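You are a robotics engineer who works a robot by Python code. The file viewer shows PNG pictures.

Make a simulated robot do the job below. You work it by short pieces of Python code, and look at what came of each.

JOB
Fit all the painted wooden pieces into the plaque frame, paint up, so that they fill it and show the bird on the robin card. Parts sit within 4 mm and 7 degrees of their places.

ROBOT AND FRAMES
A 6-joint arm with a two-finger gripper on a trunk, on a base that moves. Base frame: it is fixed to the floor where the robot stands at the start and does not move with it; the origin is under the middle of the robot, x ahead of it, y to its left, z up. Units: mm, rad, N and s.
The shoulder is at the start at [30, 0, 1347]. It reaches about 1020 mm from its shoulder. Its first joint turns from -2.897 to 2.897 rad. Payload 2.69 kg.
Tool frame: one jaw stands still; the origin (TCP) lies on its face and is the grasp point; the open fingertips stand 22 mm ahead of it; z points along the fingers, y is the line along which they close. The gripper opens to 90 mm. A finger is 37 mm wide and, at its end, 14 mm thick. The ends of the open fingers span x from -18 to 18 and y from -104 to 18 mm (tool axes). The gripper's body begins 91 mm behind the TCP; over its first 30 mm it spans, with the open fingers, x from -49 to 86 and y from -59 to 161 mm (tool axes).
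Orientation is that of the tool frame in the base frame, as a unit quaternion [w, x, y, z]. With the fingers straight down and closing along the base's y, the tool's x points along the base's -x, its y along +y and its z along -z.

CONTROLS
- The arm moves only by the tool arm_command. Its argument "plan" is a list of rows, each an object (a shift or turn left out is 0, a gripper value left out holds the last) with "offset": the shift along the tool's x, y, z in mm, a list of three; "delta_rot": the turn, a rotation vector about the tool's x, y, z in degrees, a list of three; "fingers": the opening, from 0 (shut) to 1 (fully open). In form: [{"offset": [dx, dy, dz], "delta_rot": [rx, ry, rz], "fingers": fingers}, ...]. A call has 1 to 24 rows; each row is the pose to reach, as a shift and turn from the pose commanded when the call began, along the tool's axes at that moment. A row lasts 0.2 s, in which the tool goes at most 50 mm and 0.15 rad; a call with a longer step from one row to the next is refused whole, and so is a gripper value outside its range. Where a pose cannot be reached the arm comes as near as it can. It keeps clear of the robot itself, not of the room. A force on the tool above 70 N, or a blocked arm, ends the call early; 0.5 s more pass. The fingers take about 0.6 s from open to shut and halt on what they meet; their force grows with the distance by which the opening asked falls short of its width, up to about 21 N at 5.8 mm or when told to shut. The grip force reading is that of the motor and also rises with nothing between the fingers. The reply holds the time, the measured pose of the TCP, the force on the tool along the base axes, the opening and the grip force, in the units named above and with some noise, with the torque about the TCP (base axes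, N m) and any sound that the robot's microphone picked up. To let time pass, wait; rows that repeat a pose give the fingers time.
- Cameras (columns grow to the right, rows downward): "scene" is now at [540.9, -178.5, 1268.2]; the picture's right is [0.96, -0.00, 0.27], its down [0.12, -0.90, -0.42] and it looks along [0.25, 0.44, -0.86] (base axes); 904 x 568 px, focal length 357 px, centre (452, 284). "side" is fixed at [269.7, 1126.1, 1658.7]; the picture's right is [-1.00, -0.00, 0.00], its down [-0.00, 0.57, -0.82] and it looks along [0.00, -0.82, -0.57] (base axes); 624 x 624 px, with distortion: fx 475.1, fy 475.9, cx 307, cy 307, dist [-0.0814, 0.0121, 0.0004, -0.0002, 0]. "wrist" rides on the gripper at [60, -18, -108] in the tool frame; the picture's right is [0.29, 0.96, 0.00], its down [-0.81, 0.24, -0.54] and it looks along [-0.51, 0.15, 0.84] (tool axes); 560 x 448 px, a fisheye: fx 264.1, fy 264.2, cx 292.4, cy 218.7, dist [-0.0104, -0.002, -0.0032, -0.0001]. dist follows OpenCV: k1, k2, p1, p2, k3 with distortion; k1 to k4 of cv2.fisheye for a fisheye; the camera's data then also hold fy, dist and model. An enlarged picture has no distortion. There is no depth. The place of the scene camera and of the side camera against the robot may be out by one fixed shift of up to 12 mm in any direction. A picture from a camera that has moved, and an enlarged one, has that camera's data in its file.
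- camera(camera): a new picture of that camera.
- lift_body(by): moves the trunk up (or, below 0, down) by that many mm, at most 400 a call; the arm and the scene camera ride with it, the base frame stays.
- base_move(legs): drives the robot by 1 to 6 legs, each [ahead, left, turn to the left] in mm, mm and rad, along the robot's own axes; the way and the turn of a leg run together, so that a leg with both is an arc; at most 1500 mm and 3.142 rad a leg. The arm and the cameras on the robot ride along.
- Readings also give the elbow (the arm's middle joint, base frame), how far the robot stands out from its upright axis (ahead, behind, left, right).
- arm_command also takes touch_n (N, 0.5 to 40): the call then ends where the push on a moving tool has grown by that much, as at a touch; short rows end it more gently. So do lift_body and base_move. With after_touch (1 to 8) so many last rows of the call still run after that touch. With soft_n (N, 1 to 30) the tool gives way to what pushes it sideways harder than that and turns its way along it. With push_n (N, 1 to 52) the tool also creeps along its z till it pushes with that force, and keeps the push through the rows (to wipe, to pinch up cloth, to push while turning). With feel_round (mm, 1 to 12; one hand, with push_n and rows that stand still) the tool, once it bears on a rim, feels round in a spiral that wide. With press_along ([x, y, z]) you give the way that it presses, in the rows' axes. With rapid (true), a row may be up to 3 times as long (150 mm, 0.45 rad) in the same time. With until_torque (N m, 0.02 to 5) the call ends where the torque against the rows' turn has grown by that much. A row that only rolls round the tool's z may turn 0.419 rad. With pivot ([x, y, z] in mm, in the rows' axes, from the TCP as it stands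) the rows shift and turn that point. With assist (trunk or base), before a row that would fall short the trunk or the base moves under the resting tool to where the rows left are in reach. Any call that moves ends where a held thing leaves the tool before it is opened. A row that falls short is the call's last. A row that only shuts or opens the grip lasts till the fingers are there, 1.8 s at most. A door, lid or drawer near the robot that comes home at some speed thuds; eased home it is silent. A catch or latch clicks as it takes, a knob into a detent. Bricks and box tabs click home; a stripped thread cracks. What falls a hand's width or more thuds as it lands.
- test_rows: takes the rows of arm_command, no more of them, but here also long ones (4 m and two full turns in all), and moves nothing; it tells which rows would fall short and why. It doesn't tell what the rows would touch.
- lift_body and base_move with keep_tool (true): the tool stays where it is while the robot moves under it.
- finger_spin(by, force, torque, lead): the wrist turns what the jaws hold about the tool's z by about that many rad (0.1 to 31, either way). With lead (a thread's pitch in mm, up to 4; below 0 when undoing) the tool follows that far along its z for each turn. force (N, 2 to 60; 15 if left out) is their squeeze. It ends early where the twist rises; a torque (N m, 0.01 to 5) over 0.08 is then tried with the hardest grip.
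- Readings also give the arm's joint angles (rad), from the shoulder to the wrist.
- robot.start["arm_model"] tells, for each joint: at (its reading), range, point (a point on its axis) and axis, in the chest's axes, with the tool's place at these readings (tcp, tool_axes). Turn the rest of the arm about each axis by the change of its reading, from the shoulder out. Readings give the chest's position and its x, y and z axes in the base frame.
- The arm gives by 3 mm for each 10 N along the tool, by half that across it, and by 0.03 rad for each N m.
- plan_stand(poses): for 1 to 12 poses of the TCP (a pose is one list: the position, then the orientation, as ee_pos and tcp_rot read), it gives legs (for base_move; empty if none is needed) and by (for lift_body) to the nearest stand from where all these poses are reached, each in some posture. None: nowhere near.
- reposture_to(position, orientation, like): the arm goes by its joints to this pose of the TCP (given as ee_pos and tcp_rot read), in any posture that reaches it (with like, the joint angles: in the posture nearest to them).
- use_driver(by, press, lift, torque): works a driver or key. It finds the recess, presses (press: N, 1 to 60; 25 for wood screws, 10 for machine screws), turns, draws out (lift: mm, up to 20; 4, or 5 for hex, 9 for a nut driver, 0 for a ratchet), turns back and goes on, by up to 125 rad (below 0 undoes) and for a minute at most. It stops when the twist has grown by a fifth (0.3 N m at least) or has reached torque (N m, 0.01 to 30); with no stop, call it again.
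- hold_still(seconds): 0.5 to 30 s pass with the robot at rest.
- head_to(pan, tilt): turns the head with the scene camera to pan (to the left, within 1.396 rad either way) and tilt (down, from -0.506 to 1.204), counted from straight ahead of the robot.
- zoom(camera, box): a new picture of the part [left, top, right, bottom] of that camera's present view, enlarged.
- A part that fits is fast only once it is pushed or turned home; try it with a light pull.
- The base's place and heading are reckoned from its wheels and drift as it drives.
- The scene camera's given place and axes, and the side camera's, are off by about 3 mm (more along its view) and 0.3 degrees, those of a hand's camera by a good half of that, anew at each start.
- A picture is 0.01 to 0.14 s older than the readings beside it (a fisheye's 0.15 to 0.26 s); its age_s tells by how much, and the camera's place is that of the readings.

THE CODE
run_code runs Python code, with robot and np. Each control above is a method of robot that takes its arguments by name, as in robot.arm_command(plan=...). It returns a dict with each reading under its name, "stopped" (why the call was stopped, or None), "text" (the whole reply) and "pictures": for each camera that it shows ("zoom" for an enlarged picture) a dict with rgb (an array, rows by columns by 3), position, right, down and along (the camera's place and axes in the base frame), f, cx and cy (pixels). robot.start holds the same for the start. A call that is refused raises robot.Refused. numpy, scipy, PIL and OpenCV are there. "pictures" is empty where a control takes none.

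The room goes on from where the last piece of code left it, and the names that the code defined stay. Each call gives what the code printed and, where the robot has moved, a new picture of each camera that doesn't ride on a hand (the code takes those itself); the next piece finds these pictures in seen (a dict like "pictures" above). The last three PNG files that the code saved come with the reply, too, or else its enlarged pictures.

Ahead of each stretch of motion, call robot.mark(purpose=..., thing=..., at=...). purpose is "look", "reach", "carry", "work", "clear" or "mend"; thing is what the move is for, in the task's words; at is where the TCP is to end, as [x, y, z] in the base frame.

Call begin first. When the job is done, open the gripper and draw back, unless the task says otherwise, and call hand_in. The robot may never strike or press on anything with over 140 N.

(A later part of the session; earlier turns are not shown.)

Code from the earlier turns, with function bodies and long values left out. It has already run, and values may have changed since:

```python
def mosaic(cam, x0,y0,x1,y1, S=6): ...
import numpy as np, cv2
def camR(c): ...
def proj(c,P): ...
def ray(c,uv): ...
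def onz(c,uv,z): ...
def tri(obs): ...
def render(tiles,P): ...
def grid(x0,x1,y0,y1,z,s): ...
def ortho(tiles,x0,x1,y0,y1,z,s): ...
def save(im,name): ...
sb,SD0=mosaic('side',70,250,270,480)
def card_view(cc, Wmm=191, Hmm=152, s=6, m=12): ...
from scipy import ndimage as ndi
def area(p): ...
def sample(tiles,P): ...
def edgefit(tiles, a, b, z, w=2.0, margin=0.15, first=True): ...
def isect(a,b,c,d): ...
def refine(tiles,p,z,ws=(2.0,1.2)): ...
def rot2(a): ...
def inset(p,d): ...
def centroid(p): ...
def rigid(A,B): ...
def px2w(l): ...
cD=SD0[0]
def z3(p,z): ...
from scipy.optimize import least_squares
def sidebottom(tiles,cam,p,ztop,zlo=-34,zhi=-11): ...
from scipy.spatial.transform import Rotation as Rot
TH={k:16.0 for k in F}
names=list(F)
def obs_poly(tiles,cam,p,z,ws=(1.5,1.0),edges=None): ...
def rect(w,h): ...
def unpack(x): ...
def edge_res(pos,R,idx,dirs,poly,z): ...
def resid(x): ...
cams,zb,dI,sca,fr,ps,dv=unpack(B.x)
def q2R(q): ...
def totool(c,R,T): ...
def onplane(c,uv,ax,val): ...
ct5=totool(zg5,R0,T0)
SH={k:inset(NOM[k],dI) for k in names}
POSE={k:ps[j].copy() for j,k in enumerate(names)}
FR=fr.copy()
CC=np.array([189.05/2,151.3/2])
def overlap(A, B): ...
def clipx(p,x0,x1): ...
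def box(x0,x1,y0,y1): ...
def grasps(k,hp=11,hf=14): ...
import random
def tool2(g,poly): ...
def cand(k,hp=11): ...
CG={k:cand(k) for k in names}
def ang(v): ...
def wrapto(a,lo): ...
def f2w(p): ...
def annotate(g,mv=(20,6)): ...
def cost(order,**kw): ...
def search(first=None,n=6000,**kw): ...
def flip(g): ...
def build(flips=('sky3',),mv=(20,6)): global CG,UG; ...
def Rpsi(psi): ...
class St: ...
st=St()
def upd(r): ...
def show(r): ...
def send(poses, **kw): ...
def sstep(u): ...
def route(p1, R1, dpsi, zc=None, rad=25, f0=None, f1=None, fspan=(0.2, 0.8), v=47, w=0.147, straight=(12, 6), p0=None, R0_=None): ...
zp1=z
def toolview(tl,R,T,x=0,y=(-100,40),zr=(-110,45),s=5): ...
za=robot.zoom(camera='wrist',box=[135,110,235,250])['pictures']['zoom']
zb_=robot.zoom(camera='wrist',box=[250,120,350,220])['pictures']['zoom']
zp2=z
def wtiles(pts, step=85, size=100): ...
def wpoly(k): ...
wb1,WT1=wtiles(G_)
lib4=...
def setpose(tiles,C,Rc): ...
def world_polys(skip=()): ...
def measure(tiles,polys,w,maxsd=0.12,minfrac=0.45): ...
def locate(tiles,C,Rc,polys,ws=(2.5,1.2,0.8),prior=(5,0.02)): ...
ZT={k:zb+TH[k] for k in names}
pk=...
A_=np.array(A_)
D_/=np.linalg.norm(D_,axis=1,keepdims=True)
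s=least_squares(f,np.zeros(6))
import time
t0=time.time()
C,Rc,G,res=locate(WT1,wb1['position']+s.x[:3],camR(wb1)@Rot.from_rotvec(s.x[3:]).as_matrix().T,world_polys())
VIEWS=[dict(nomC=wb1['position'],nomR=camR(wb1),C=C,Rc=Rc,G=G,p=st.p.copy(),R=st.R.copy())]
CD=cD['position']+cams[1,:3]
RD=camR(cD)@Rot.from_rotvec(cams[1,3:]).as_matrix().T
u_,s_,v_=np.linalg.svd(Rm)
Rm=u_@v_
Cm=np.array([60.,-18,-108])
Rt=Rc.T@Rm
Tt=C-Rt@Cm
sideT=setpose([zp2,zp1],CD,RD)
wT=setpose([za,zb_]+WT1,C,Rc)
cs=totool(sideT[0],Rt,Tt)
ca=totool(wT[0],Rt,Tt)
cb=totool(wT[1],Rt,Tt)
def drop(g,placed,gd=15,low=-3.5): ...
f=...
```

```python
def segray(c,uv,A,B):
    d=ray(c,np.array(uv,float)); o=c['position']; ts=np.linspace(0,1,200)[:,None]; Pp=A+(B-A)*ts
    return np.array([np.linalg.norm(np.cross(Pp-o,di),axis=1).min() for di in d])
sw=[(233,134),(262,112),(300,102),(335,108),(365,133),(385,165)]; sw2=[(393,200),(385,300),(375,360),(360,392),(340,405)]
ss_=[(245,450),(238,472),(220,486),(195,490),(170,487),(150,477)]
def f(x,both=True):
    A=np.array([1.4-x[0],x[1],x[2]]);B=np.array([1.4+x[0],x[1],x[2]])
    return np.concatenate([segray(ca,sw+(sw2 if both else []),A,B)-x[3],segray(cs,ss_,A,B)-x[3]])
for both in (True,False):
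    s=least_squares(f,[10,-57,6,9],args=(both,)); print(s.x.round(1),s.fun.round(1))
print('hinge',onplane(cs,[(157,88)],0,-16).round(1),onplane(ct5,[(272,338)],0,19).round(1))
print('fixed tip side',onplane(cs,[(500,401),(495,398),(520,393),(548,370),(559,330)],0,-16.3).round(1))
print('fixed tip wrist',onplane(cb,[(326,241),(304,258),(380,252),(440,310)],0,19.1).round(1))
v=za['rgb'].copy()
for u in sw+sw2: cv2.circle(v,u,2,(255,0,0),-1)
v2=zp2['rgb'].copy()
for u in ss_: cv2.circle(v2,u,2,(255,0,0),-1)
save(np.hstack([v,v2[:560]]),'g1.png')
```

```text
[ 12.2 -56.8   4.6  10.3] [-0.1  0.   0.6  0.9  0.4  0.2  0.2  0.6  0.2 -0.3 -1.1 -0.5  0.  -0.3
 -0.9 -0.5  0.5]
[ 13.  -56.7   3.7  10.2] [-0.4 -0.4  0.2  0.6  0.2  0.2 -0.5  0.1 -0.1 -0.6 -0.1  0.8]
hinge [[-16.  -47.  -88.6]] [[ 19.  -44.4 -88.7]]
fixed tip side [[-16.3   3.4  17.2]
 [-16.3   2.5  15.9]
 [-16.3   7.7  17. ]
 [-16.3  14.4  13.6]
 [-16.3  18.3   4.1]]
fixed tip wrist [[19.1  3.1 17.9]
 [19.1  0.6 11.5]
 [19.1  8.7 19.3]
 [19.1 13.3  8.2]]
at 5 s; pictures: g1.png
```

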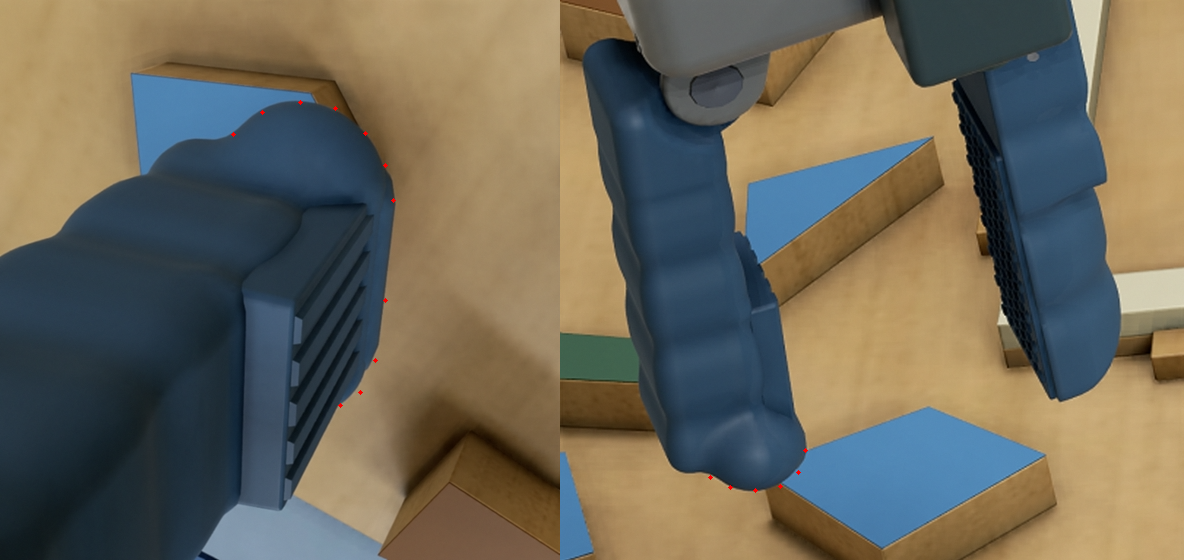

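```python
lib5=r'''
KO=np.array([-1.4,0,4.3]); XF=1.4; YP=0.5; ZTIP=17.6; RB=10.0; HINGE=np.array([-45.5,-88.6]); LB=np.hypot(57-45.5,4.5+88.6)
def Kpose(C,Rc):
    R=Rc.T@Rm; return C-R@Cm,R
def Rx(a): return Rot.from_rotvec([np.radians(a),0,0]).as_matrix()
def barz(yc): return HINGE[1]+np.sqrt(LB**2-(yc-HINGE[0])**2)
def bar_depth(w,al,ze):
    a=np.radians(al); zc=4.5
    for _ in range(4): yc=-(w+RB+(zc-ze)*np.sin(a))/np.cos(a)+YP; zc=barz(yc)
    return (zc-ze)*np.cos(a)-(yc-YP)*np.sin(a),yc
def lean_for(w,tipd,dc=2.2):
    from scipy.optimize import brentq
    f=lambda al:bar_depth(w,al,ZTIP-tipd)[0]-dc
    return 0.0 if f(0)>=0 else brentq(f,0,40)
def graspK(g,pose,ztop,al,tipd,gap=0.0):
    R2=rot2(pose[0]); o=R2@g['o']+pose[1:]; n=R2@g['n']; R=Rpsi(ang(n))@Rx(-al)
    return np.array([*(o+n*gap),ztop])-R@np.array([XF,YP,ZTIP-tipd]),R
def sync(C,Rc):
    st.Tk,st.Rk=Kpose(C,Rc); st.dp=st.Tk-st.Rk@KO-st.cp; st.dR=st.Rk@st.cR.T
def cmd_for(Tk,Rk): return Tk-Rk@KO-st.dp, st.dR.T@Rk
def guessK():
    Rk=st.dR@st.cR; return st.cp+st.dp+Rk@KO,Rk
def pts_of(polys):
    o=[]
    for p,z in polys.values():
        for i in range(len(p)):
            a,b=p[i],p[(i+1)%len(p)]; n=max(2,int(np.linalg.norm(b-a)/8))
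            o+=[[*(a+(b-a)*u),z] for u in np.linspace(0,1,n,endpoint=False)]
    return np.array(o)
def look(polys,extra=None,rad=150,ws=(2.5,1.2,0.8),guess=None,step=80,size=94):
    Tk,Rk=guessK() if guess is None else guess; C=Tk+Rk@Cm; Rc=Rm@Rk.T
    base=robot.camera(camera='wrist')['pictures']['wrist']
    pts=pts_of(polys); pts=pts[np.linalg.norm(pts[:,:2]-Tk[:2],axis=1)<rad]
    if extra is not None: pts=np.vstack([pts,extra])
    uv=proj(setpose([base],C,Rc)[0],pts); uv=uv[(uv[:,0]>30)&(uv[:,0]<530)&(uv[:,1]>2)&(uv[:,1]<370)]
    tl=[]
    for i,j in sorted({(int(u//step),int(v//step)) for u,v in uv}):
        x=min(max(0,i*step-(size-step)/2),560-size); y=min(max(0,j*step-(size-step)/2),448-size)
        tl.append(robot.zoom(camera='wrist',box=[x,y,x+size,y+size])['pictures']['zoom'])
    near={k:v for k,v in polys.items() if np.linalg.norm(pts_of({0:v})[:,:2]-Tk[:2],axis=1).min()<rad}
    C2,Rc2,G,res=locate(tl,C,Rc,near,ws=ws)
    sync(C2,Rc2); st.tl=setpose(tl,C2,Rc2); st.base=setpose([base],C2,Rc2)[0]; st.res=res
    VIEWS.append(dict(nomC=base['position'],nomR=camR(base),C=C2,Rc=Rc2,G=G,p=st.p.copy(),R=st.R.copy(),cp=st.cp.copy(),cR=st.cR.copy(),q=st.q))
    a=np.concatenate(list(res.values()))
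    print('look: K off guess',(st.Tk-Tk).round(2),np.degrees(Rot.from_matrix(st.Rk@Rk.T).as_rotvec()).round(2),'n',len(a),'med %.2f'%np.median(np.abs(a)),'out',int((np.abs(a)>0.4).sum()))
'''
open('lib5.py','w').write(lib5); exec(lib5)
VIEWS[0].update(cp=st.cp.copy(),cR=st.cR.copy(),q=st.q)
sync(C,Rc); print(st.dp,np.degrees(Rot.from_matrix(st.dR).as_rotvec()))
g=min([x for x in CG['sky2'] if x['e']==3 and not x['flip']],key=lambda x:abs(x['xc']-2))
tipd=7.0; al=lean_for(g['w'],tipd); print(al,bar_depth(g['w'],al,ZTIP-tipd))
Tk,Rk=graspK(g,POSE['sky2'],ZT['sky2'],al,tipd,gap=3.0)
p1,R1=cmd_for(Tk,Rk); print(p1,st.cp)
pa=p1+[0,0,22]
P=route(pa,R1,0,f1=41/90,v=25); P=P+[(p1+[0,0,h],R1,41/90) for h in (14,7,2.5,0)]
print(len(P),[x[0].round(0).tolist() for x in P])
r=send(P); show(r)
look(world_polys())
print('K err',st.Tk-Tk,np.degrees(Rot.from_matrix(st.Rk@Rk.T).as_rotvec()))
save(robot.zoom(camera='wrist',box=[170,110,350,270])['pictures']['zoom']['rgb'],'g1.png')
uv=proj(setpose([sb],CD,RD)[0],st.Tk); zs_=robot.zoom(camera='side',box=[uv[0]-35,uv[1]-30,uv[0]+25,uv[1]+20])['pictures']['zoom']; save(zs_['rgb'],'g2.png')
```

```text
[ 5.5773397   4.88417607 12.41035505] [-0.48490139 -0.27327104 -0.12859341]
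11.40790690927793 (np.float64(2.1999999999999984), np.float64(-38.604792706469574))
[571.5616224  345.96319539 896.52830721] [573.36756032 348.50951862 985.        ]
8 [[573.0, 348.0, 973.0], [572.0, 347.0, 951.0], [572.0, 346.0, 929.0], [572.0, 346.0, 919.0], [572.0, 346.0, 911.0], [572.0, 346.0, 904.0], [572.0, 346.0, 899.0], [572.0, 346.0, 897.0]]
t 7.0 p [573.0, 346.6, 897.5] psi 212.05 tilt [-9.69 -5.72] w 41.0 ff 0.0 F [0.4, 0.2, -0.1] stop None
look: K off guess [ 0.79 -1.52  0.9 ] [ 0.1  -0.22  0.36] n 82 med 0.06 out 2
K err [ 0.79351253 -1.51715025  0.89947743] [ 0.10348231 -0.21820681  0.35624153]
at 7 s; pictures: scene, side, g1.png, g2.png
```

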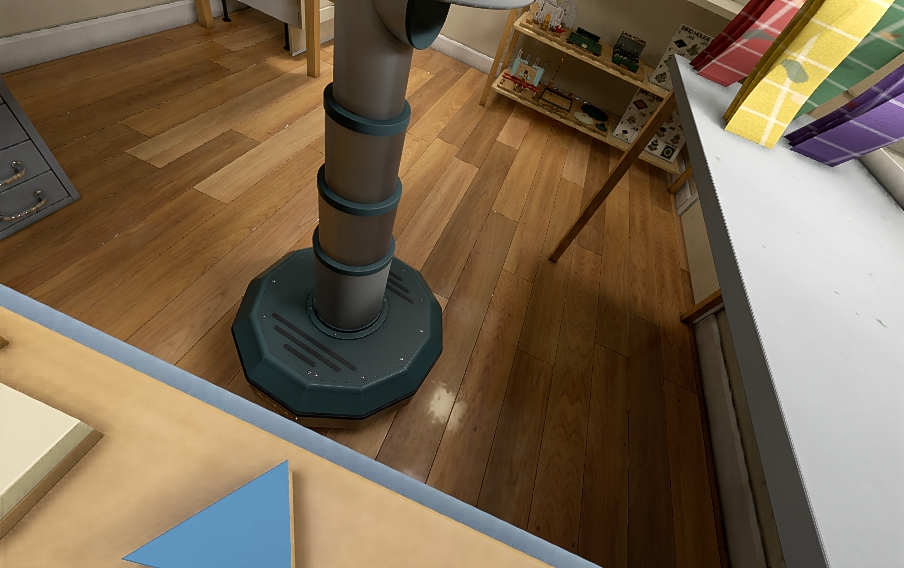

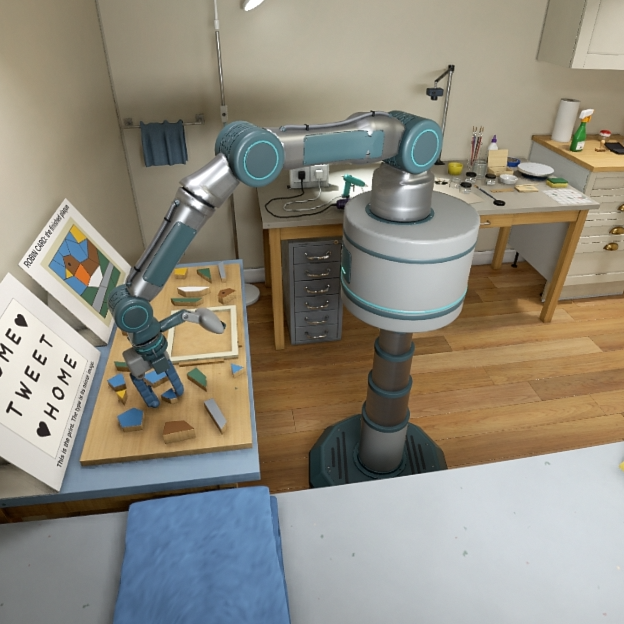

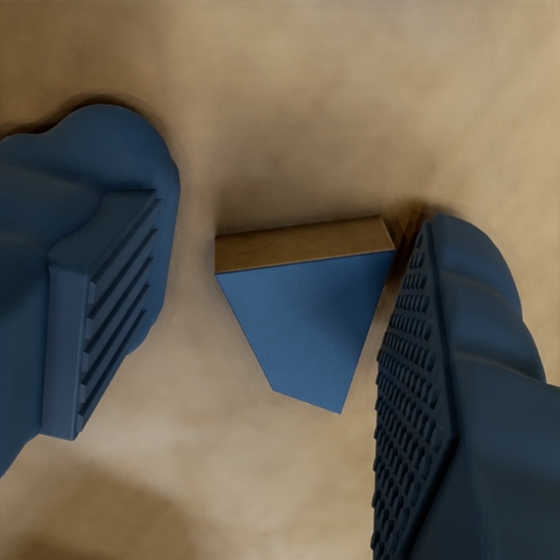

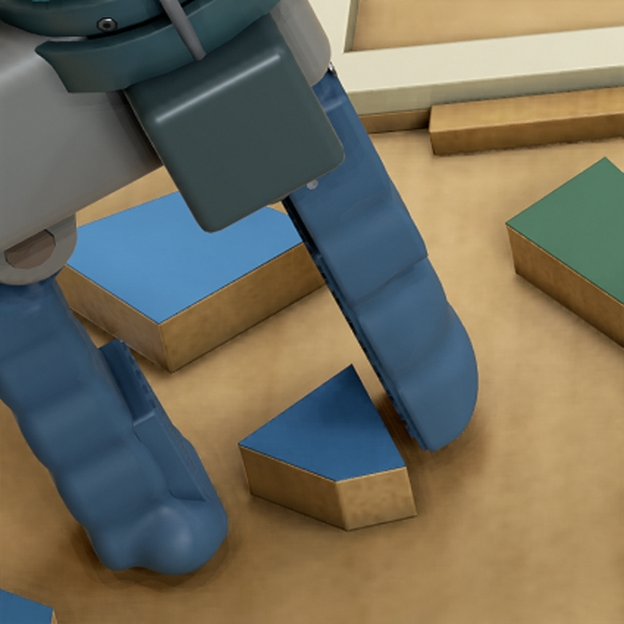

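```python
Tk,Rk=graspK(g,POSE['sky2'],ZT['sky2'],al,tipd,gap=0.3)
p1,R1=cmd_for(Tk,Rk); print(p1-st.cp)
r=send([(p1,R1,None),(p1,R1,34/90),(p1,R1,20/90),(p1,R1,20/90)]); show(r)
lib6=r'''
def edgefit3(tiles,A,B,N,w):
    # edge A->B of a face with unit normal N (CCW seen from N); works in the face's own frame
    t=(B-A)/np.linalg.norm(B-A); Rf=np.stack([t,np.cross(N,t),N],1); cam=tiles[0]
    tl=setpose(tiles,Rf.T@(cam['position']-A),camR(cam)@Rf)
    e=edgefit(tl,np.zeros(2),np.array([np.linalg.norm(B-A),0]),0,w)
    if e is None: return None
    up=lambda q:A+q@Rf[:,:2].T
    return up(e[0]),up(e[1]),up(e[2]),e[3]
def piece3(k,T,R): return T+z3(SH[k]-centroid(SH[k]),0)@R.T
def fit_piece(k,tiles,T,R,ws=(2.5,1.2,0.8),prior=(2.0,0.08),flat=False,verbose=True,occl=None):
    # pose of the top face (centroid T, axes R) in the tiles' frame
    cam=tiles[0]; T0,R0_=T.copy(),R.copy(); x=np.zeros(6); p=SH[k]-centroid(SH[k]); n=len(p)
    pr=np.array([prior[0]]*3+[prior[1]]*3)
    if flat: pr[2:5]=[1e-3,1e-5,1e-5]
    for w in ws:
        P=piece3(k,T,R); idx=[];D=[]
        for i in range(n):
            a,b=P[i],P[(i+1)%n]; L=np.linalg.norm(b-a); ns=max(1,int(round(L/22)))
            for j in range(ns):
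                a_,b_=a+(b-a)*j/ns,a+(b-a)*(j+1)/ns
                if occl is not None and (occl(a_*.8+b_*.2) or occl(a_*.2+b_*.8)): continue
                e=edgefit3(tiles,a_,b_,R[:,2],w)
                if e is None or e[3]>0.12 or len(e[0])<0.35*L/ns: continue
                for q in (e[0][1],e[0][-2]):
                    t=(e[2]-e[1]); q=e[1]+t*((q-e[1])@t)/(t@t); d=q-cam['position']; idx.append(i); D.append(d/np.linalg.norm(d))
        idx=np.array(idx);D=np.array(D)
        def f(x):
            R_=Rot.from_rotvec(x[3:]).as_matrix()@R0_; T_=T0+x[:3]
            return np.concatenate([edge_res(R_.T@(cam['position']-T_),R_,idx,D,p,0)/0.06,x/pr])
        s=least_squares(f,x,loss='cauchy',f_scale=2.0*w,x_scale=pr); x=s.x
        R=Rot.from_rotvec(x[3:]).as_matrix()@R0_; T=T0+x[:3]
    res=s.fun[:-6]*0.06; sdv=np.sqrt(np.diag(np.linalg.inv(s.jac.T@s.jac)))
    if verbose: print(' piece',k,'edges',sorted(set(idx.tolist())),'n',len(res),'med %.2f max %.2f'%(np.median(np.abs(res)),np.abs(res).max()),'d',x[:3].round(2),np.degrees(x[3:]).round(2),'sd',sdv[:3].round(2),np.degrees(sdv[3:]).round(2))
    return T,R
def Rz3(a): return Rot.from_rotvec([0,0,a]).as_matrix()
def pose3(k,pose,z): return np.array([*(rot2(pose[0])@centroid(SH[k])+pose[1:]),z]),Rz3(pose[0])
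def overlay(tiles,T,polys3,half=45,s=7):
    im=ortho(tiles,T[0]-half,T[0]+half,T[1]-half,T[1]+half,T[2],s).copy()
    for P,col in polys3:
        q=onz(tiles[0],proj(tiles[0],P),T[2]); uv=np.stack([(T[1]+half-q[:,1])*s-0.5,(T[0]+half-q[:,0])*s-0.5],1)
        cv2.polylines(im,[(uv*16).astype(np.int32)],True,col,1,cv2.LINE_AA,4)
    return im
'''
open('lib6.py','w').write(lib6); exec(lib6)
look(world_polys(skip=['sky2']),extra=pts_of({0:(wpoly('sky2'),ZT['sky2'])}))
print('K err',st.Tk-Tk,np.degrees(Rot.from_matrix(st.Rk@Rk.T).as_rotvec()))
Tp,Rp=fit_piece('sky2',st.tl,*pose3('sky2',POSE['sky2'],ZT['sky2']))
print((piece3('sky2',Tp,Rp)-st.Tk)@st.Rk)
save(robot.zoom(camera='wrist',box=[200,130,340,250])['pictures']['zoom']['rgb'],'g1.png')
zs_=robot.zoom(camera='side',box=[uv[0]-35,uv[1]-30,uv[0]+25,uv[1]+20])['pictures']['zoom']; save(zs_['rgb'],'g2.png')
```

```text
[ 1.51279108  2.93827579 -0.90367937]
t 8.2 p [573.6, 349.8, 895.8] psi 211.47 tilt [-10.11  -5.44] w 28.9 ff 17.8 F [-0.7, -0.2, -0.8] stop None
look: K off guess [ 0.02  0.4  -0.53] [ 0.48  0.13 -0.19] n 76 med 0.05 out 4
K err [ 0.01745083  0.39579251 -0.5268295 ] [ 0.48192446  0.13126022 -0.19035983]
 piece sky2 edges [0, 1, 2, 3] n 10 med 0.03 max 0.46 d [ -7.04   5.68 -14.55] [10.27  1.94 -1.81] sd [0.23 0.18 0.46] [0.62 0.78 0.22]
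[[  5.72137715   0.32688333  28.65814056]
 [ -4.1446998  -28.01430334  19.30797254]
 [-26.60531199 -13.56095864  19.45323692]
 [-30.73037135   0.68107023  22.62448546]]
at 8 s; pictures: scene, side, g1.png, g2.png
```

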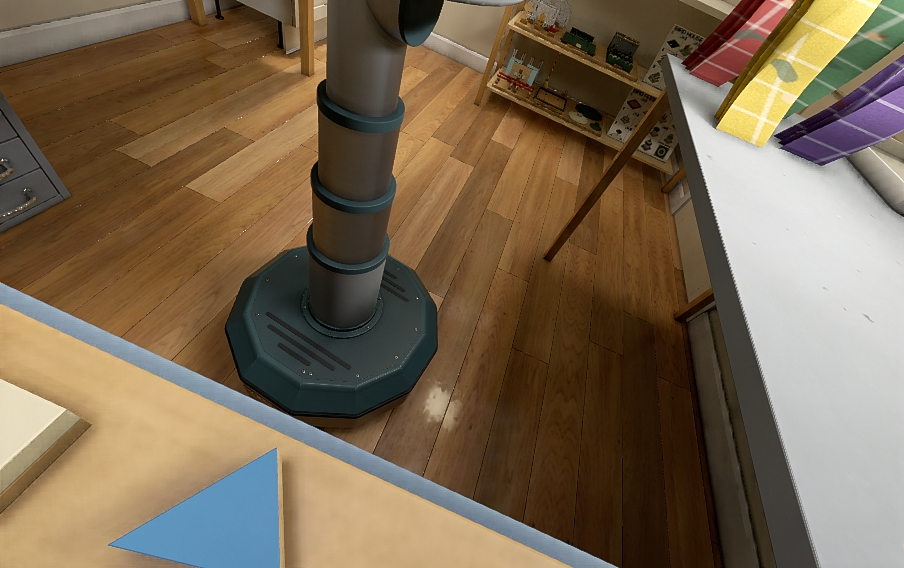

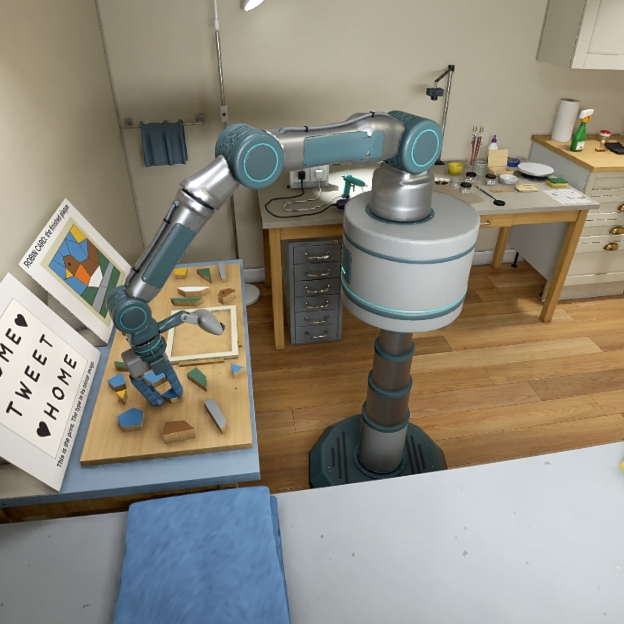

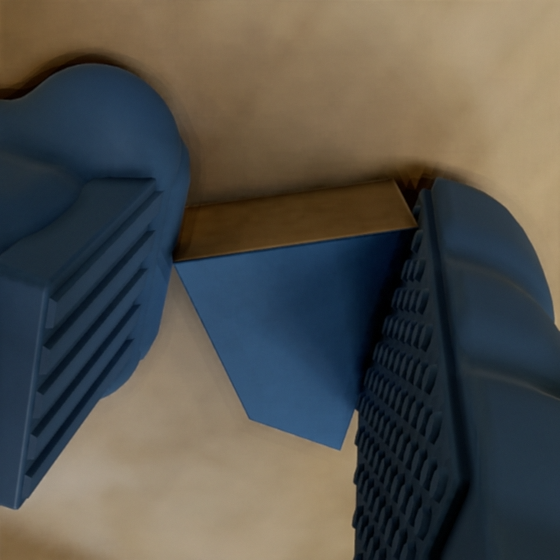

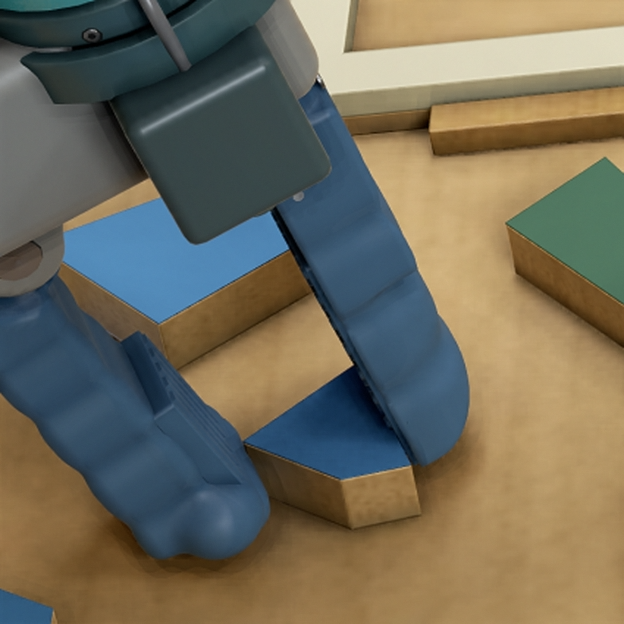

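```python
lib7=r'''
def bar_y(wread): return -(wread+8.8)
def hidden(P,wread,m=1.0):
    # P in the K frame: does the ray from the camera meet a finger first?
    P=np.atleast_2d(P); u=np.linspace(0.25,1,90)[None,:,None]; Q=Cm+(P[:,None]-Cm)*u
    h=(np.abs(Q[...,0]-XF)<18.5+m)&(Q[...,1]>YP-0.6-m)&(Q[...,1]<np.where(Q[...,2]<-30,27,19.5)+m)&(Q[...,2]<ZTIP+1+m)
    yc=bar_y(wread); zc=barz(yc)
    h|=np.sqrt(np.maximum(np.abs(Q[...,0]-XF)-12,0)**2+(Q[...,1]-yc)**2+(Q[...,2]-zc)**2)<RB+m
    a=np.arctan2(yc-HINGE[0],zc-HINGE[1])-np.arctan2(-57-HINGE[0],4.5-HINGE[1])
    dy,dz=Q[...,1]-HINGE[0],Q[...,2]-HINGE[1]; y=HINGE[0]+dy*np.cos(a)-dz*np.sin(a); z=HINGE[1]+dy*np.sin(a)+dz*np.cos(a)
    h|=(np.abs(Q[...,0]-XF)<18+m)&(y<-50+m)&(y>-76-m)&(z<3)
    h|=(np.abs(Q[...,0]-XF)<15+m)&(y<-46+m)&(y>-60)&(z<1)&(z>-30)
    return h.any(1)
def seg_obs(tiles,A,B,w,step=4.0,occl=None,end=1.5):
    C=tiles[0]['position']; L=np.linalg.norm(B-A); t=(B-A)/L; n=max(1,int((L-2*end)/step)); h=(L-2*end)/n
    mids=A+t*(end+h*(np.arange(n)+.5))[:,None]; ok=np.ones(n,bool)
    if occl is not None: ok=~(occl(mids-t*h/2)|occl(mids+t*h/2)|occl(mids))
    if not ok.any(): return []
    mids=mids[ok]; v=np.cross(t,A-C); v/=np.linalg.norm(v); ds=np.arange(-w-0.4,w+0.41,0.04); out=[]
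    P=mids[:,None,None]+t*np.linspace(-h/2,h/2,9)[None,:,None,None]+v*ds[None,None,:,None]
    for j in range(len(mids)):
        best=None
        for tl in tiles:
            H_,W_=tl['rgb'].shape[:2]; uv=np.nan_to_num(proj(tl,P[j,[0,0,-1,-1],[0,-1,0,-1]]),nan=-9)
            mg=min(uv[:,0].min(),uv[:,1].min(),W_-uv[:,0].max(),H_-uv[:,1].max())
            if mg>1 and(best is None or mg>best[0]): best=(mg,tl)
        if best is None: continue
        im=sample([best[1]],P[j]).mean(0); gr=np.linalg.norm(ndi.gaussian_filter1d(np.sqrt(im+2),3.0,axis=0,order=1,mode='nearest'),axis=1)/0.04
        sc_=gr*np.exp(-0.5*(ds/w)**2); sc_[np.abs(ds)>w]=0; i=np.argmax(sc_)
        while 0<i<len(ds)-1 and max(gr[i-1],gr[i+1])>gr[i]: i+=1 if gr[i+1]>gr[i-1] else -1
        if i in(0,len(ds)-1) or abs(ds[i])>w or gr[i]<1.2: continue
        o=ds[i]+0.04*0.5*(gr[i-1]-gr[i+1])/(gr[i-1]-2*gr[i]+gr[i+1]); d=mids[j]+v*o-C; out.append((d/np.linalg.norm(d),gr[i]))
    return out
def prism_edges(k,T,R,C,sides=True):
    p=SH[k]-centroid(SH[k]); n=len(p); top=z3(p,0); bot=z3(p,-TH[k]); c=R.T@(C-T); E=[]; vis=[]
    for i in range(n):
        t=p[(i+1)%n]-p[i]; nn=np.array([t[1],-t[0]])/np.linalg.norm(t); v=c-(top[i]+top[(i+1)%n])/2; vis.append(nn@v[:2]/np.linalg.norm(v))
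    for i in range(n):
        E.append((f't{i}',top[i],top[(i+1)%n]))
        if sides and vis[i]>0.12: E.append((f'b{i}',bot[i],bot[(i+1)%n]))
        if sides and max(vis[i],vis[i-1])>0.12: E.append((f'v{i}',top[i],bot[i]))
    return E
def fit_prism(k,tiles,T,R,ws=(2.0,1.0,0.5),prior=(2.0,0.08),occl=None,flat=False,sides=True,verbose=True):
    C=tiles[0]['position']; T0,R0_=T.copy(),R.copy(); x=np.zeros(6); pr=np.array([prior[0]]*3+[prior[1]]*3)
    if flat: pr[2:5]=[1e-2,1e-4,1e-4]
    for w in ws:
        A=[];B=[];D=[];lab=[];wt=[]
        for nm,a,b in prism_edges(k,T,R,C,sides):
            for d,s in seg_obs(tiles,T+R@a,T+R@b,w,occl=occl): A.append(a);B.append(b);D.append(d);lab.append(nm);wt.append(1 if nm[0]=='t' else 0.6)
        if len(A)<4: print('  too few edges for',k); return T,R,None
        A,B,D,wt=map(np.array,(A,B,D,wt))
        def f(x):
            R_=Rot.from_rotvec(x[3:]).as_matrix()@R0_; a=T0+x[:3]+A@R_.T; n=np.cross((B-A)@R_.T,D); n/=np.linalg.norm(n,axis=1,keepdims=True)
            return ((a-C)*n).sum(1)*wt/0.07
        c2=(2.0*w+0.5)
        def fr_(x):
            r=f(x); return np.concatenate([np.sign(r)*c2*np.sqrt(np.log1p((r/c2)**2)),x/pr])
        s=least_squares(fr_,x,x_scale=pr); x=s.x
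        R=Rot.from_rotvec(x[3:]).as_matrix()@R0_; T=T0+x[:3]
    res=f(x)*0.07/wt; sdv=np.sqrt(np.diag(np.linalg.inv(s.jac.T@s.jac))); lab=np.array(lab)
    info=dict(res=res,lab=lab,sd=sdv,x=x)
    if verbose: print(' ',k,'d',x[:3].round(2),np.degrees(x[3:]).round(2),'sd',sdv[:3].round(2),np.degrees(sdv[3:]).round(2),{l:(int((lab==l).sum()),round(float(np.median(res[lab==l])),2)) for l in dict.fromkeys(lab.tolist())})
    return T,R,info
def occK(P): return hidden((P-st.Tk)@st.Rk,st.w)
def draw_prism(k,T,R,tiles,half=45,s=7,extra=(),at=None):
    E=prism_edges(k,T,R,tiles[0]['position'])
    return overlay(tiles,T if at is None else at,[(np.array([T+R@a,T+R@b]),(255,255,0)) for _,a,b in E]+list(extra),half,s)
'''
open('lib7.py','w').write(lib7); exec(lib7)
Tp,Rp,inf=fit_prism('sky2',st.tl,*pose3('sky2',POSE['sky2'],ZT['sky2']),occl=occK)
print((piece3('sky2',Tp,Rp)-st.Tk)@st.Rk)
for k in ('skyL','grL','beak','skyTri'): fit_prism(k,st.tl,*pose3(k,POSE[k],ZT[k]),occl=occK)
T_,R_=pose3('skyL',POSE['skyL'],ZT['skyL'])
save(np.hstack([draw_prism('sky2',Tp,Rp,st.tl,35,10),ortho(st.tl,T_[0]-35,T_[0]-7,T_[1]-20,T_[1]+8,T_[2],25)]),'g1.png')
```

```text
sky2 d [-1.4  -0.18 -1.54] [3.04 3.84 1.08] sd [0.12 0.14 0.31] [0.54 0.53 0.34] {'t0': (6, -0.13), 'b0': (6, -0.03), 'v0': (1, 0.03), 't1': (4, -0.0), 't2': (2, -0.02)}
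[[ 14.36418639   0.94439102  12.78329288]
 [  2.72916757 -27.70069263   7.11994602]
 [-19.14129373 -12.39962633   8.09957228]
 [-22.480493     2.22398819  10.31496503]]
  skyL d [0.09 0.   0.25] [-0.04  0.25  0.05] sd [0.04 0.03 0.13] [0.59 0.39 0.1 ] {'t0': (10, 0.01), 't1': (10, 0.0), 't2': (8, 0.01), 't3': (9, -0.01)}
  grL d [-1.22 -0.68 -1.98] [-0.99  3.68 -1.6 ] sd [0.12 0.06 0.15] [0.16 0.19 0.16] {'t0': (6, -0.01), 'b0': (4, 0.04), 'v0': (3, 0.02), 't1': (12, 0.14), 'b1': (13, -0.02), 'v1': (1, 0.14), 't2': (5, 0.04), 't3': (10, -0.04)}
  beak d [-0.04  0.02  0.21] [-1.47 -0.24 -0.47] sd [0.14 0.12 0.3 ] [0.4  0.17 0.21] {'t0': (6, 0.03), 'b0': (6, 0.03), 'v0': (4, -0.09), 't1': (4, 0.01), 'v1': (4, 0.25), 't2': (6, 0.01)}
  skyTri d [-4.81 -1.27 -2.5 ] [-0.06  7.79 -3.07] sd [0.36 0.11 0.21] [0.29 0.19 0.33] {'t0': (9, 0.01), 'b0': (9, -0.04), 'v0': (3, -0.05), 't1': (5, 0.08), 'v1': (3, 0.1), 't2': (8, -0.0)}
at 8 s; pictures: g1.png
```

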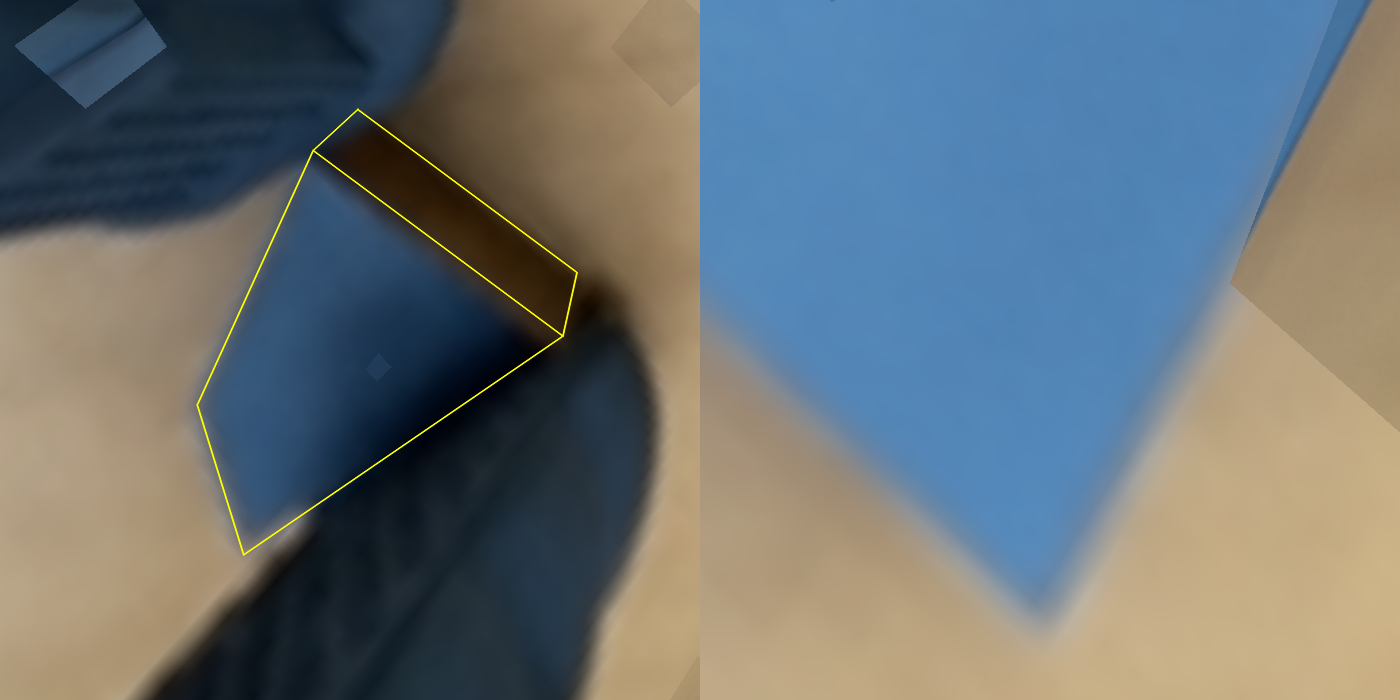

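```python
print([round(t['f']) for t in st.tl])
lib8=r'''
def render(tiles,P):
    out=np.zeros(P.shape[:2]+(3,),np.uint8); done=np.zeros(P.shape[:2],bool); cor=P[[0,0,-1,-1],[0,-1,0,-1]]; cand=[]
    for t in tiles:
        H,W=t['rgb'].shape[:2]; uv=proj(t,cor)
        if not np.isnan(uv).any():
            if uv[:,0].max()<0 or uv[:,1].max()<0 or uv[:,0].min()>W or uv[:,1].min()>H: continue
            whole=min(uv.min(),W-uv[:,0].max(),H-uv[:,1].max())>1
        else: whole=False
        cand.append((t['f']*(1.5 if whole else 1),id(t),t))
    for _,_,t in sorted(cand,reverse=True):
        H,W=t['rgb'].shape[:2]; uv=np.nan_to_num(proj(t,P),nan=-1e4)-0.5
        sel=(uv[...,0]>=0)&(uv[...,0]<=W-1)&(uv[...,1]>=0)&(uv[...,1]<=H-1)&~done
        if not sel.any(): continue
        im=cv2.remap(t['rgb'],uv[...,0].astype(np.float32),uv[...,1].astype(np.float32),cv2.INTER_LINEAR)
        out[sel]=im[sel]; done|=sel
        if done.all(): break
    return out
'''
open('lib8.py','w').write(lib8); exec(lib8)
lib7=lib7.replace("if mg>1 and(best is None or mg>best[0]): best=(mg,tl)","if mg>1 and(best is None or tl['f']>best[0]): best=(tl['f'],tl)"); exec(lib7)
VIEWS.pop()
look(world_polys(skip=['sky2']),extra=pts_of({0:(wpoly('sky2'),ZT['sky2'])}),guess=(st.Tk,st.Rk))
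Tp,Rp,inf=fit_prism('sky2',st.tl,*pose3('sky2',POSE['sky2'],ZT['sky2']),occl=occK)
print((piece3('sky2',Tp,Rp)-st.Tk)@st.Rk)
for k in ('skyL','grL','beak','skyTri'): fit_prism(k,st.tl,*pose3(k,POSE[k],ZT[k]),occl=occK)
save(np.hstack([draw_prism('sky2',Tp,Rp,st.tl,35,10),ortho(st.tl,Tp[0]-8,Tp[0]+20,Tp[1]-20,Tp[1]+8,Tp[2],25)]),'g1.png')
```

```text
[379, 296, 131, 354, 688, 883, 791, 1313, 1232, 891, 898, 1295, 1518, 1437, 1078, 779, 1189, 1408, 1338, 959, 328, 834, 1032, 939, 293]
look: K off guess [0.02 0.03 0.02] [ 0.01  0.05 -0.01] n 76 med 0.05 out 1
  sky2 d [-0.43 -0.82  1.22] [ 0.15 -0.65 -0.1 ] sd [0.16 0.16 0.42] [0.63 0.57 0.3 ] {'t0': (6, 0.0), 'b0': (6, 0.01), 't1': (5, -0.0), 't2': (2, 0.0)}
[[ 15.23535626   1.59351028   8.97461827]
 [  4.19307366 -27.22760027   3.02486534]
 [-18.05054612 -12.82267289   6.359355  ]
 [-21.71102415   1.56366957   9.44842761]]
  skyL d [0.34 0.23 0.47] [-0.88  0.98 -0.05] sd [0.04 0.03 0.12] [0.67 0.36 0.09] {'t0': (10, 0.02), 't1': (10, -0.01), 't2': (8, 0.03), 't3': (9, -0.04)}
  grL d [ 0.04 -0.16 -0.23] [-0.34  0.99 -0.29] sd [0.1  0.04 0.12] [0.11 0.13 0.11] {'t0': (6, 0.02), 'b0': (6, 0.01), 'v0': (3, -0.13), 't1': (12, 0.01), 'b1': (13, -0.02), 'v1': (3, 0.19), 't2': (6, 0.02), 't3': (10, 0.0)}
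  beak d [-0.3  -0.2   0.67] [-1.2  -0.61 -0.75] sd [0.13 0.12 0.29] [0.39 0.15 0.21] {'t0': (6, 0.02), 'b0': (6, 0.02), 'v0': (4, -0.16), 't1': (4, -0.01), 'v1': (4, -0.02), 't2': (6, 0.02)}
  skyTri d [-0.49 -0.23 -0.31] [ 0.35  0.54 -0.36] sd [0.29 0.08 0.16] [0.2  0.14 0.25] {'t0': (9, 0.02), 'b0': (9, -0.02), 'v0': (3, 0.04), 't1': (7, 0.03), 'v1': (3, 0.06), 't2': (8, -0.01)}
at 8 s; pictures: g1.png
```

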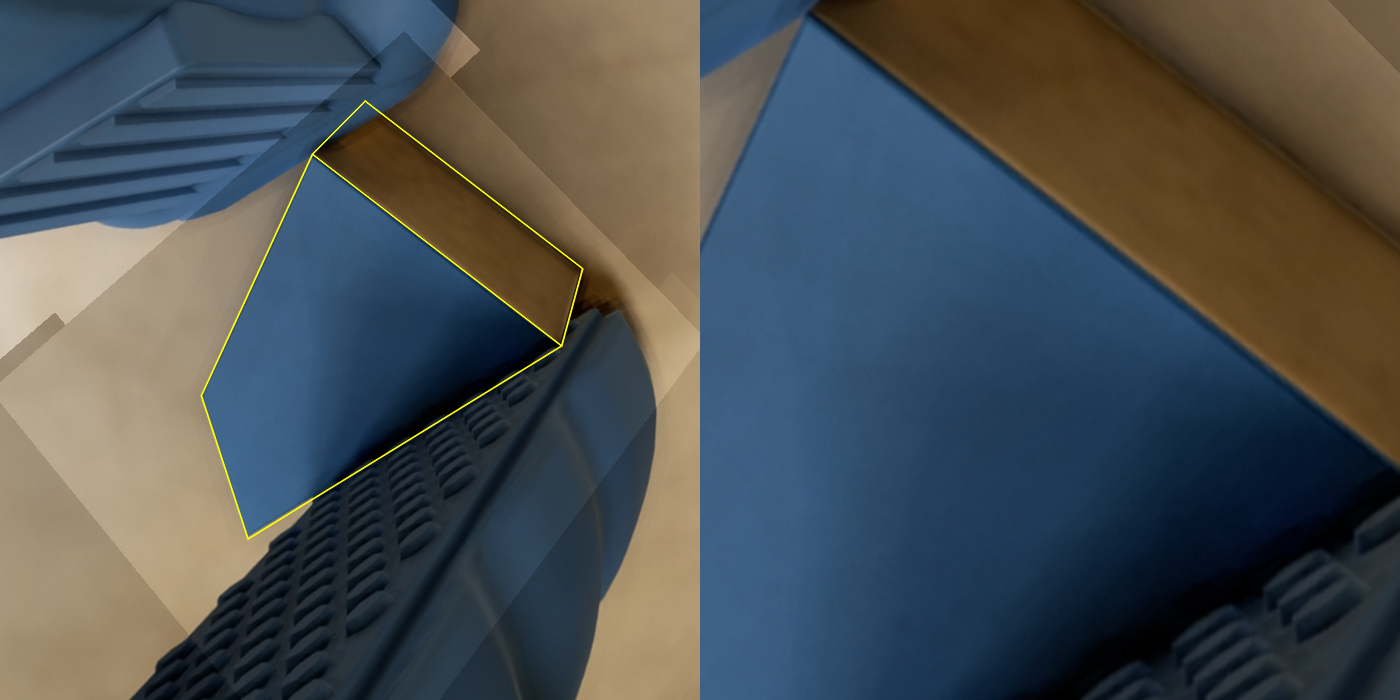

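```python
lib7=lib7.replace("(Q[...,1]>YP-0.6-m)","(Q[...,1]>0.1)").replace("(np.abs(Q[...,0]-XF)<18.5+m)&(Q[...,1]>0.1)","(np.abs(Q[...,0]-XF)<17.5+m)&(Q[...,1]>0.1)"); exec(lib7)
Tp,Rp,inf=fit_prism('sky2',st.tl,*pose3('sky2',POSE['sky2'],ZT['sky2']),occl=occK,flat=True)
print(((piece3('sky2',Tp,Rp)-st.Tk)@st.Rk).round(2))
for k in ('skyL','grL','beak','skyTri','skyTL','wing','skyBig'): fit_prism(k,st.tl,*pose3(k,POSE[k],ZT[k]),occl=occK,flat=True)
Tp2,Rp2,inf=fit_prism('sky2',st.tl,Tp,Rp,occl=occK,prior=(0.5,0.03),ws=(0.6,0.5))
for v in VIEWS:
    Tk_,Rk_=Kpose(v['C'],v['Rc']); print((v['C']-v['nomC']).round(2),np.degrees(Rot.from_matrix(v['Rc'].T@v['nomR']).as_rotvec()).round(2),(v['p']-v['cp']).round(1))
```

```text
sky2 d [-0.88 -0.32  0.  ] [-0.   -0.   -0.24] sd [0.04 0.03 0.01] [0.01 0.01 0.17] {'t0': (7, -0.01), 'b0': (6, 0.14), 'v0': (1, 0.09), 't1': (5, -0.01), 't2': (3, 0.07)}
[[ 14.55   1.53  10.15]
 [  3.58 -27.38   4.48]
 [-18.7  -12.97   7.56]
 [-22.4    1.44  10.48]]
  skyL d [ 0.04 -0.02  0.  ] [-0.    0.   -0.03] sd [0.03 0.02 0.01] [0.01 0.01 0.06] {'t0': (10, 0.39), 't1': (10, 0.01), 't2': (8, 0.03), 't3': (9, 0.03)}
  grL d [ 0.13 -0.19  0.  ] [-0.    0.    0.03] sd [0.03 0.03 0.01] [0.01 0.01 0.07] {'t0': (6, 0.09), 'b0': (6, -0.08), 'v0': (3, -0.24), 't1': (12, 0.21), 'b1': (13, -0.05), 'v1': (3, 0.04), 't2': (6, 0.04), 't3': (10, 0.03)}
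  beak d [ 0.04  0.05 -0.  ] [-0. -0.  0.] sd [0.03 0.03 0.01] [0.01 0.01 0.15] {'t0': (6, 0.1), 'b0': (6, -0.07), 'v0': (4, -0.35), 't1': (4, -0.03), 'v1': (4, -0.11), 't2': (6, 0.02)}
  skyTri d [ 0.03 -0.01 -0.  ] [0.   0.   0.24] sd [0.04 0.03 0.01] [0.01 0.01 0.15] {'t0': (9, 0.07), 'b0': (9, -0.07), 'v0': (3, 0.07), 't1': (7, 0.05), 'v1': (3, 0.2), 't2': (8, 0.0)}
  skyTL d [ 0.02 -0.01 -0.  ] [-0.   -0.    0.13] sd [0.04 0.04 0.01] [0.01 0.01 0.16] {'t0': (4, 0.05), 'b0': (6, -0.09), 'v0': (3, -0.01), 't3': (1, 0.03), 't4': (5, 0.03), 'b4': (5, -0.1), 'v4': (2, -0.1)}
  wing d [-0.16 -0.04 -0.  ] [ 0.   -0.    0.13] sd [0.02 0.03 0.01] [0.01 0.01 0.06] {'t0': (8, -0.03), 'b0': (8, -0.17), 'v0': (6, -0.24), 't1': (15, -0.02), 'v1': (6, -0.04), 't2': (7, -0.02), 't3': (9, 0.02), 'b3': (9, -0.03), 'v3': (6, -0.01)}
  skyBig d [-0.09 -0.39 -0.  ] [0.   0.   0.41] sd [0.06 0.08 0.01] [0.01 0.01 0.21] {'t2': (7, 0.06), 'b2': (7, -0.1), 't3': (2, 0.05), 'v3': (3, 0.23)}
  sky2 d [ 0.28 -0.32  0.73] [ 0.49 -0.86 -0.04] sd [0.09 0.1  0.23] [0.4  0.4  0.25] {'t0': (6, 0.0), 'b0': (6, 0.05), 'v0': (1, 0.0), 't1': (5, -0.01), 't2': (3, 0.04)}
[4.93 6.55 6.87] [-0.11 -0.18  0.09] [0.7 0.7 1.2]
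[4.34 4.54 8.32] [-0.1  -0.16  0.15] [1.4 0.6 1. ]
[6.09 4.28 9.06] [-0.03 -0.15  0.05] [0.5 0.9 0.2]
at 8 s; pictures: none, as the robot has not moved
```

```python
YP=1.3
HOLD=dict(k='sky2',g=g,al=al,tipd=tipd,T=st.Rk.T@(Tp-st.Tk),R=st.Rk.T@Rp)
def annotate(g,mv=None):
    k=g['k']; fx=tool2(g,box(-18.5,18.5,0.6,16)); mvp=tool2(g,box(-21,21,-g['w']-24,-g['w']-1.0))
    g['hitF']={j for j in names if j!=k and overlap(fx,SH[j])<0.8}
    g['hitM']={j for j in names if j!=k and overlap(mvp,SH[j])<0.8}
    inside=lambda P:(P.min(0)>0.5).all() and (P.max(0)<2*CC-0.5).all()
    g['frF']=not inside(fx); g['frM']=not inside(mvp)
    pw=g['o']@rot2(POSE[k][0]).T+POSE[k][1:]; dw=f2w(g['o'])
    g['psi0']=wrapto(ang(g['n'])+np.degrees(POSE[k][0]),ang(pw)-90); g['psi1']=wrapto(ang(g['n'])+np.degrees(FR[0]),ang(dw)-90)
    g['ok']=all(abs(p-ang(w)-90)<166 for p,w in((g['psi0'],pw),(g['psi1'],dw)))
    g['pw']=pw; g['dw']=dw
    # room at the pick
    R2=rot2(POSE[k][0]); A=tool2(g,box(-19,19,0,22))@R2.T+POSE[k][1:]; B=tool2(g,box(-22,22,-g['w']-33,-g['w']))@R2.T+POSE[k][1:]
    g['pick']={j for j in names if j!=k and min(overlap(A,wpoly(j)),overlap(B,wpoly(j)))<2}
    g['pickfr']=min(overlap(X,rect(FR[5]+24,FR[6]+24)@rot2(FR[0]).T+FR[1:3]) for X in (A,B))
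build(flips=names)
def drop(g,placed):
    k=g['k']; h=max([TH[j] for j in g['hitF']&placed]+[8*g['frF']])+6.5; h2=max([TH[j] for j in g['hitM']&placed]+[8*g['frM']])+12.2
    return max(0,max(h,h2)+0.5-TH[k])
def gcost(g,placed):
    d=drop(g,placed)
    return d+1.5*(d>0)+0.3*max(0,d-7)**2+(1.0 if g['flip'] and g['kind']=='vert' else 0)+50*len(g['pick']-placed)+abs(g['psi1']-g['psi0'])/150
UG={k:list({(frozenset(g['hitF']),frozenset(g['hitM']),g['frF'],g['frM'],frozenset(g['pick']),g['flip'],g['e']):g for g in CG[k]}.values()) for k in names}
def cost(order,done=()):
    placed=set(done); c=0; out=[]
    for k in order:
        d,g=min(((gcost(g,placed),g) for g in UG[k]),key=lambda x:x[0]); out.append((k,round(drop(g,placed),1),g)); c+=d; placed.add(k)
    return c,out
def search(done,n=12000,start=None):
    o=start or sorted([k for k in names if k not in done],key=lambda k:TH[k]); c=cost(o,done)[0]; best=(c,o)
    for it in range(n):
        q=list(o); x=q.pop(random.randrange(len(q))); q.insert(random.randrange(len(o)),x); c2=cost(q,done)[0]
        if c2<c or random.random()<np.exp((c-c2)/(2.5*(1-it/n)+0.01)): o,c=q,c2
        if c<best[0]: best=(c,o)
    return best
for _ in range(3):
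    c,o=search(['sky2'],n=9000); print(round(c,1),[(k,d,g['e'],'F' if g['flip'] else '',round(g['psi0']),round(g['psi1'])) for k,d,g in cost(o,['sky2'])[1]])
```

```text
160.4 [('skyTail', 0, 1, '', 149, 209), ('sky3', 4.7, 3, 'F', 82, 189), ('gb1', 4.7, 3, '', 86, 11), ('skyTL', 4.7, 4, '', 118, 9), ('grL', 0, 1, '', 51, 189), ('gb2', 0, 1, '', 88, 189), ('gb3', 0, 1, '', -51, 189), ('skyBig', 0, 4, '', 100, -40), ('brR', 5.0, 1, '', 16, 191), ('beak', 1.0, 2, '', 46, 30), ('skyTri', 7.0, 0, '', 16, 140), ('skyL', 0, 0, '', 54, 99), ('head', 0, 1, 'F', -41, 9), ('brL', 10.7, 1, '', 33, 191), ('breast', 5.0, 3, '', 88, 9), ('belly', 3.0, 3, 'F', 89, 182), ('grR', 9.0, 2, 'F', 222, 215), ('wing', 1.0, 1, '', 106, 182), ('sun', 5.0, 0, '', 83, 78), ('tail', 8.7, 3, '', 71, 29)]
160.4 [('gb1', 4.7, 3, '', 86, 11), ('gb3', 0, 1, '', -51, 189), ('grL', 0, 1, '', 51, 189), ('skyTL', 4.7, 4, '', 118, 9), ('skyTail', 0, 1, '', 149, 209), ('gb2', 0, 1, '', 88, 189), ('brL', 10.7, 1, '', 33, 191), ('sky3', 4.7, 3, 'F', 82, 189), ('beak', 1.0, 2, '', 46, 30), ('skyL', 0, 0, '', 54, 99), ('skyBig', 0, 4, '', 100, -40), ('head', 0, 1, 'F', -41, 9), ('breast', 5.0, 3, '', 88, 9), ('brR', 5.0, 1, '', 16, 191), ('belly', 3.0, 3, 'F', 89, 182), ('wing', 1.0, 1, '', 106, 182), ('grR', 9.0, 2, 'F', 222, 215), ('skyTri', 7.0, 0, '', 16, 140), ('sun', 5.0, 0, '', 83, 78), ('tail', 8.7, 3, '', 71, 29)]
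160.4 [('gb1', 4.7, 3, '', 86, 11), ('sky3', 4.7, 3, 'F', 82, 189), ('gb2', 0, 1, '', 88, 189), ('grL', 0, 1, '', 51, 189), ('skyTL', 4.7, 4, '', 118, 9), ('beak', 1.0, 2, '', 46, 30), ('skyL', 0, 0, '', 54, 99), ('skyTail', 0, 1, '', 149, 209), ('brL', 10.7, 1, '', 33, 191), ('skyBig', 0, 4, '', 100, -40), ('head', 0, 1, 'F', -41, 9), ('gb3', 0, 1, '', -51, 189), ('brR', 5.0, 1, '', 16, 191), ('breast', 5.0, 3, '', 88, 9), ('skyTri', 7.0, 0, '', 16, 140), ('belly', 3.0, 3, 'F', 89, 182), ('grR', 9.0, 2, 'F', 222, 215), ('wing', 1.0, 1, '', 106, 182), ('sun', 5.0, 0, '', 83, 78), ('tail', 8.7, 3, '', 71, 29)]
at 8 s; pictures: none, as the robot has not moved
```

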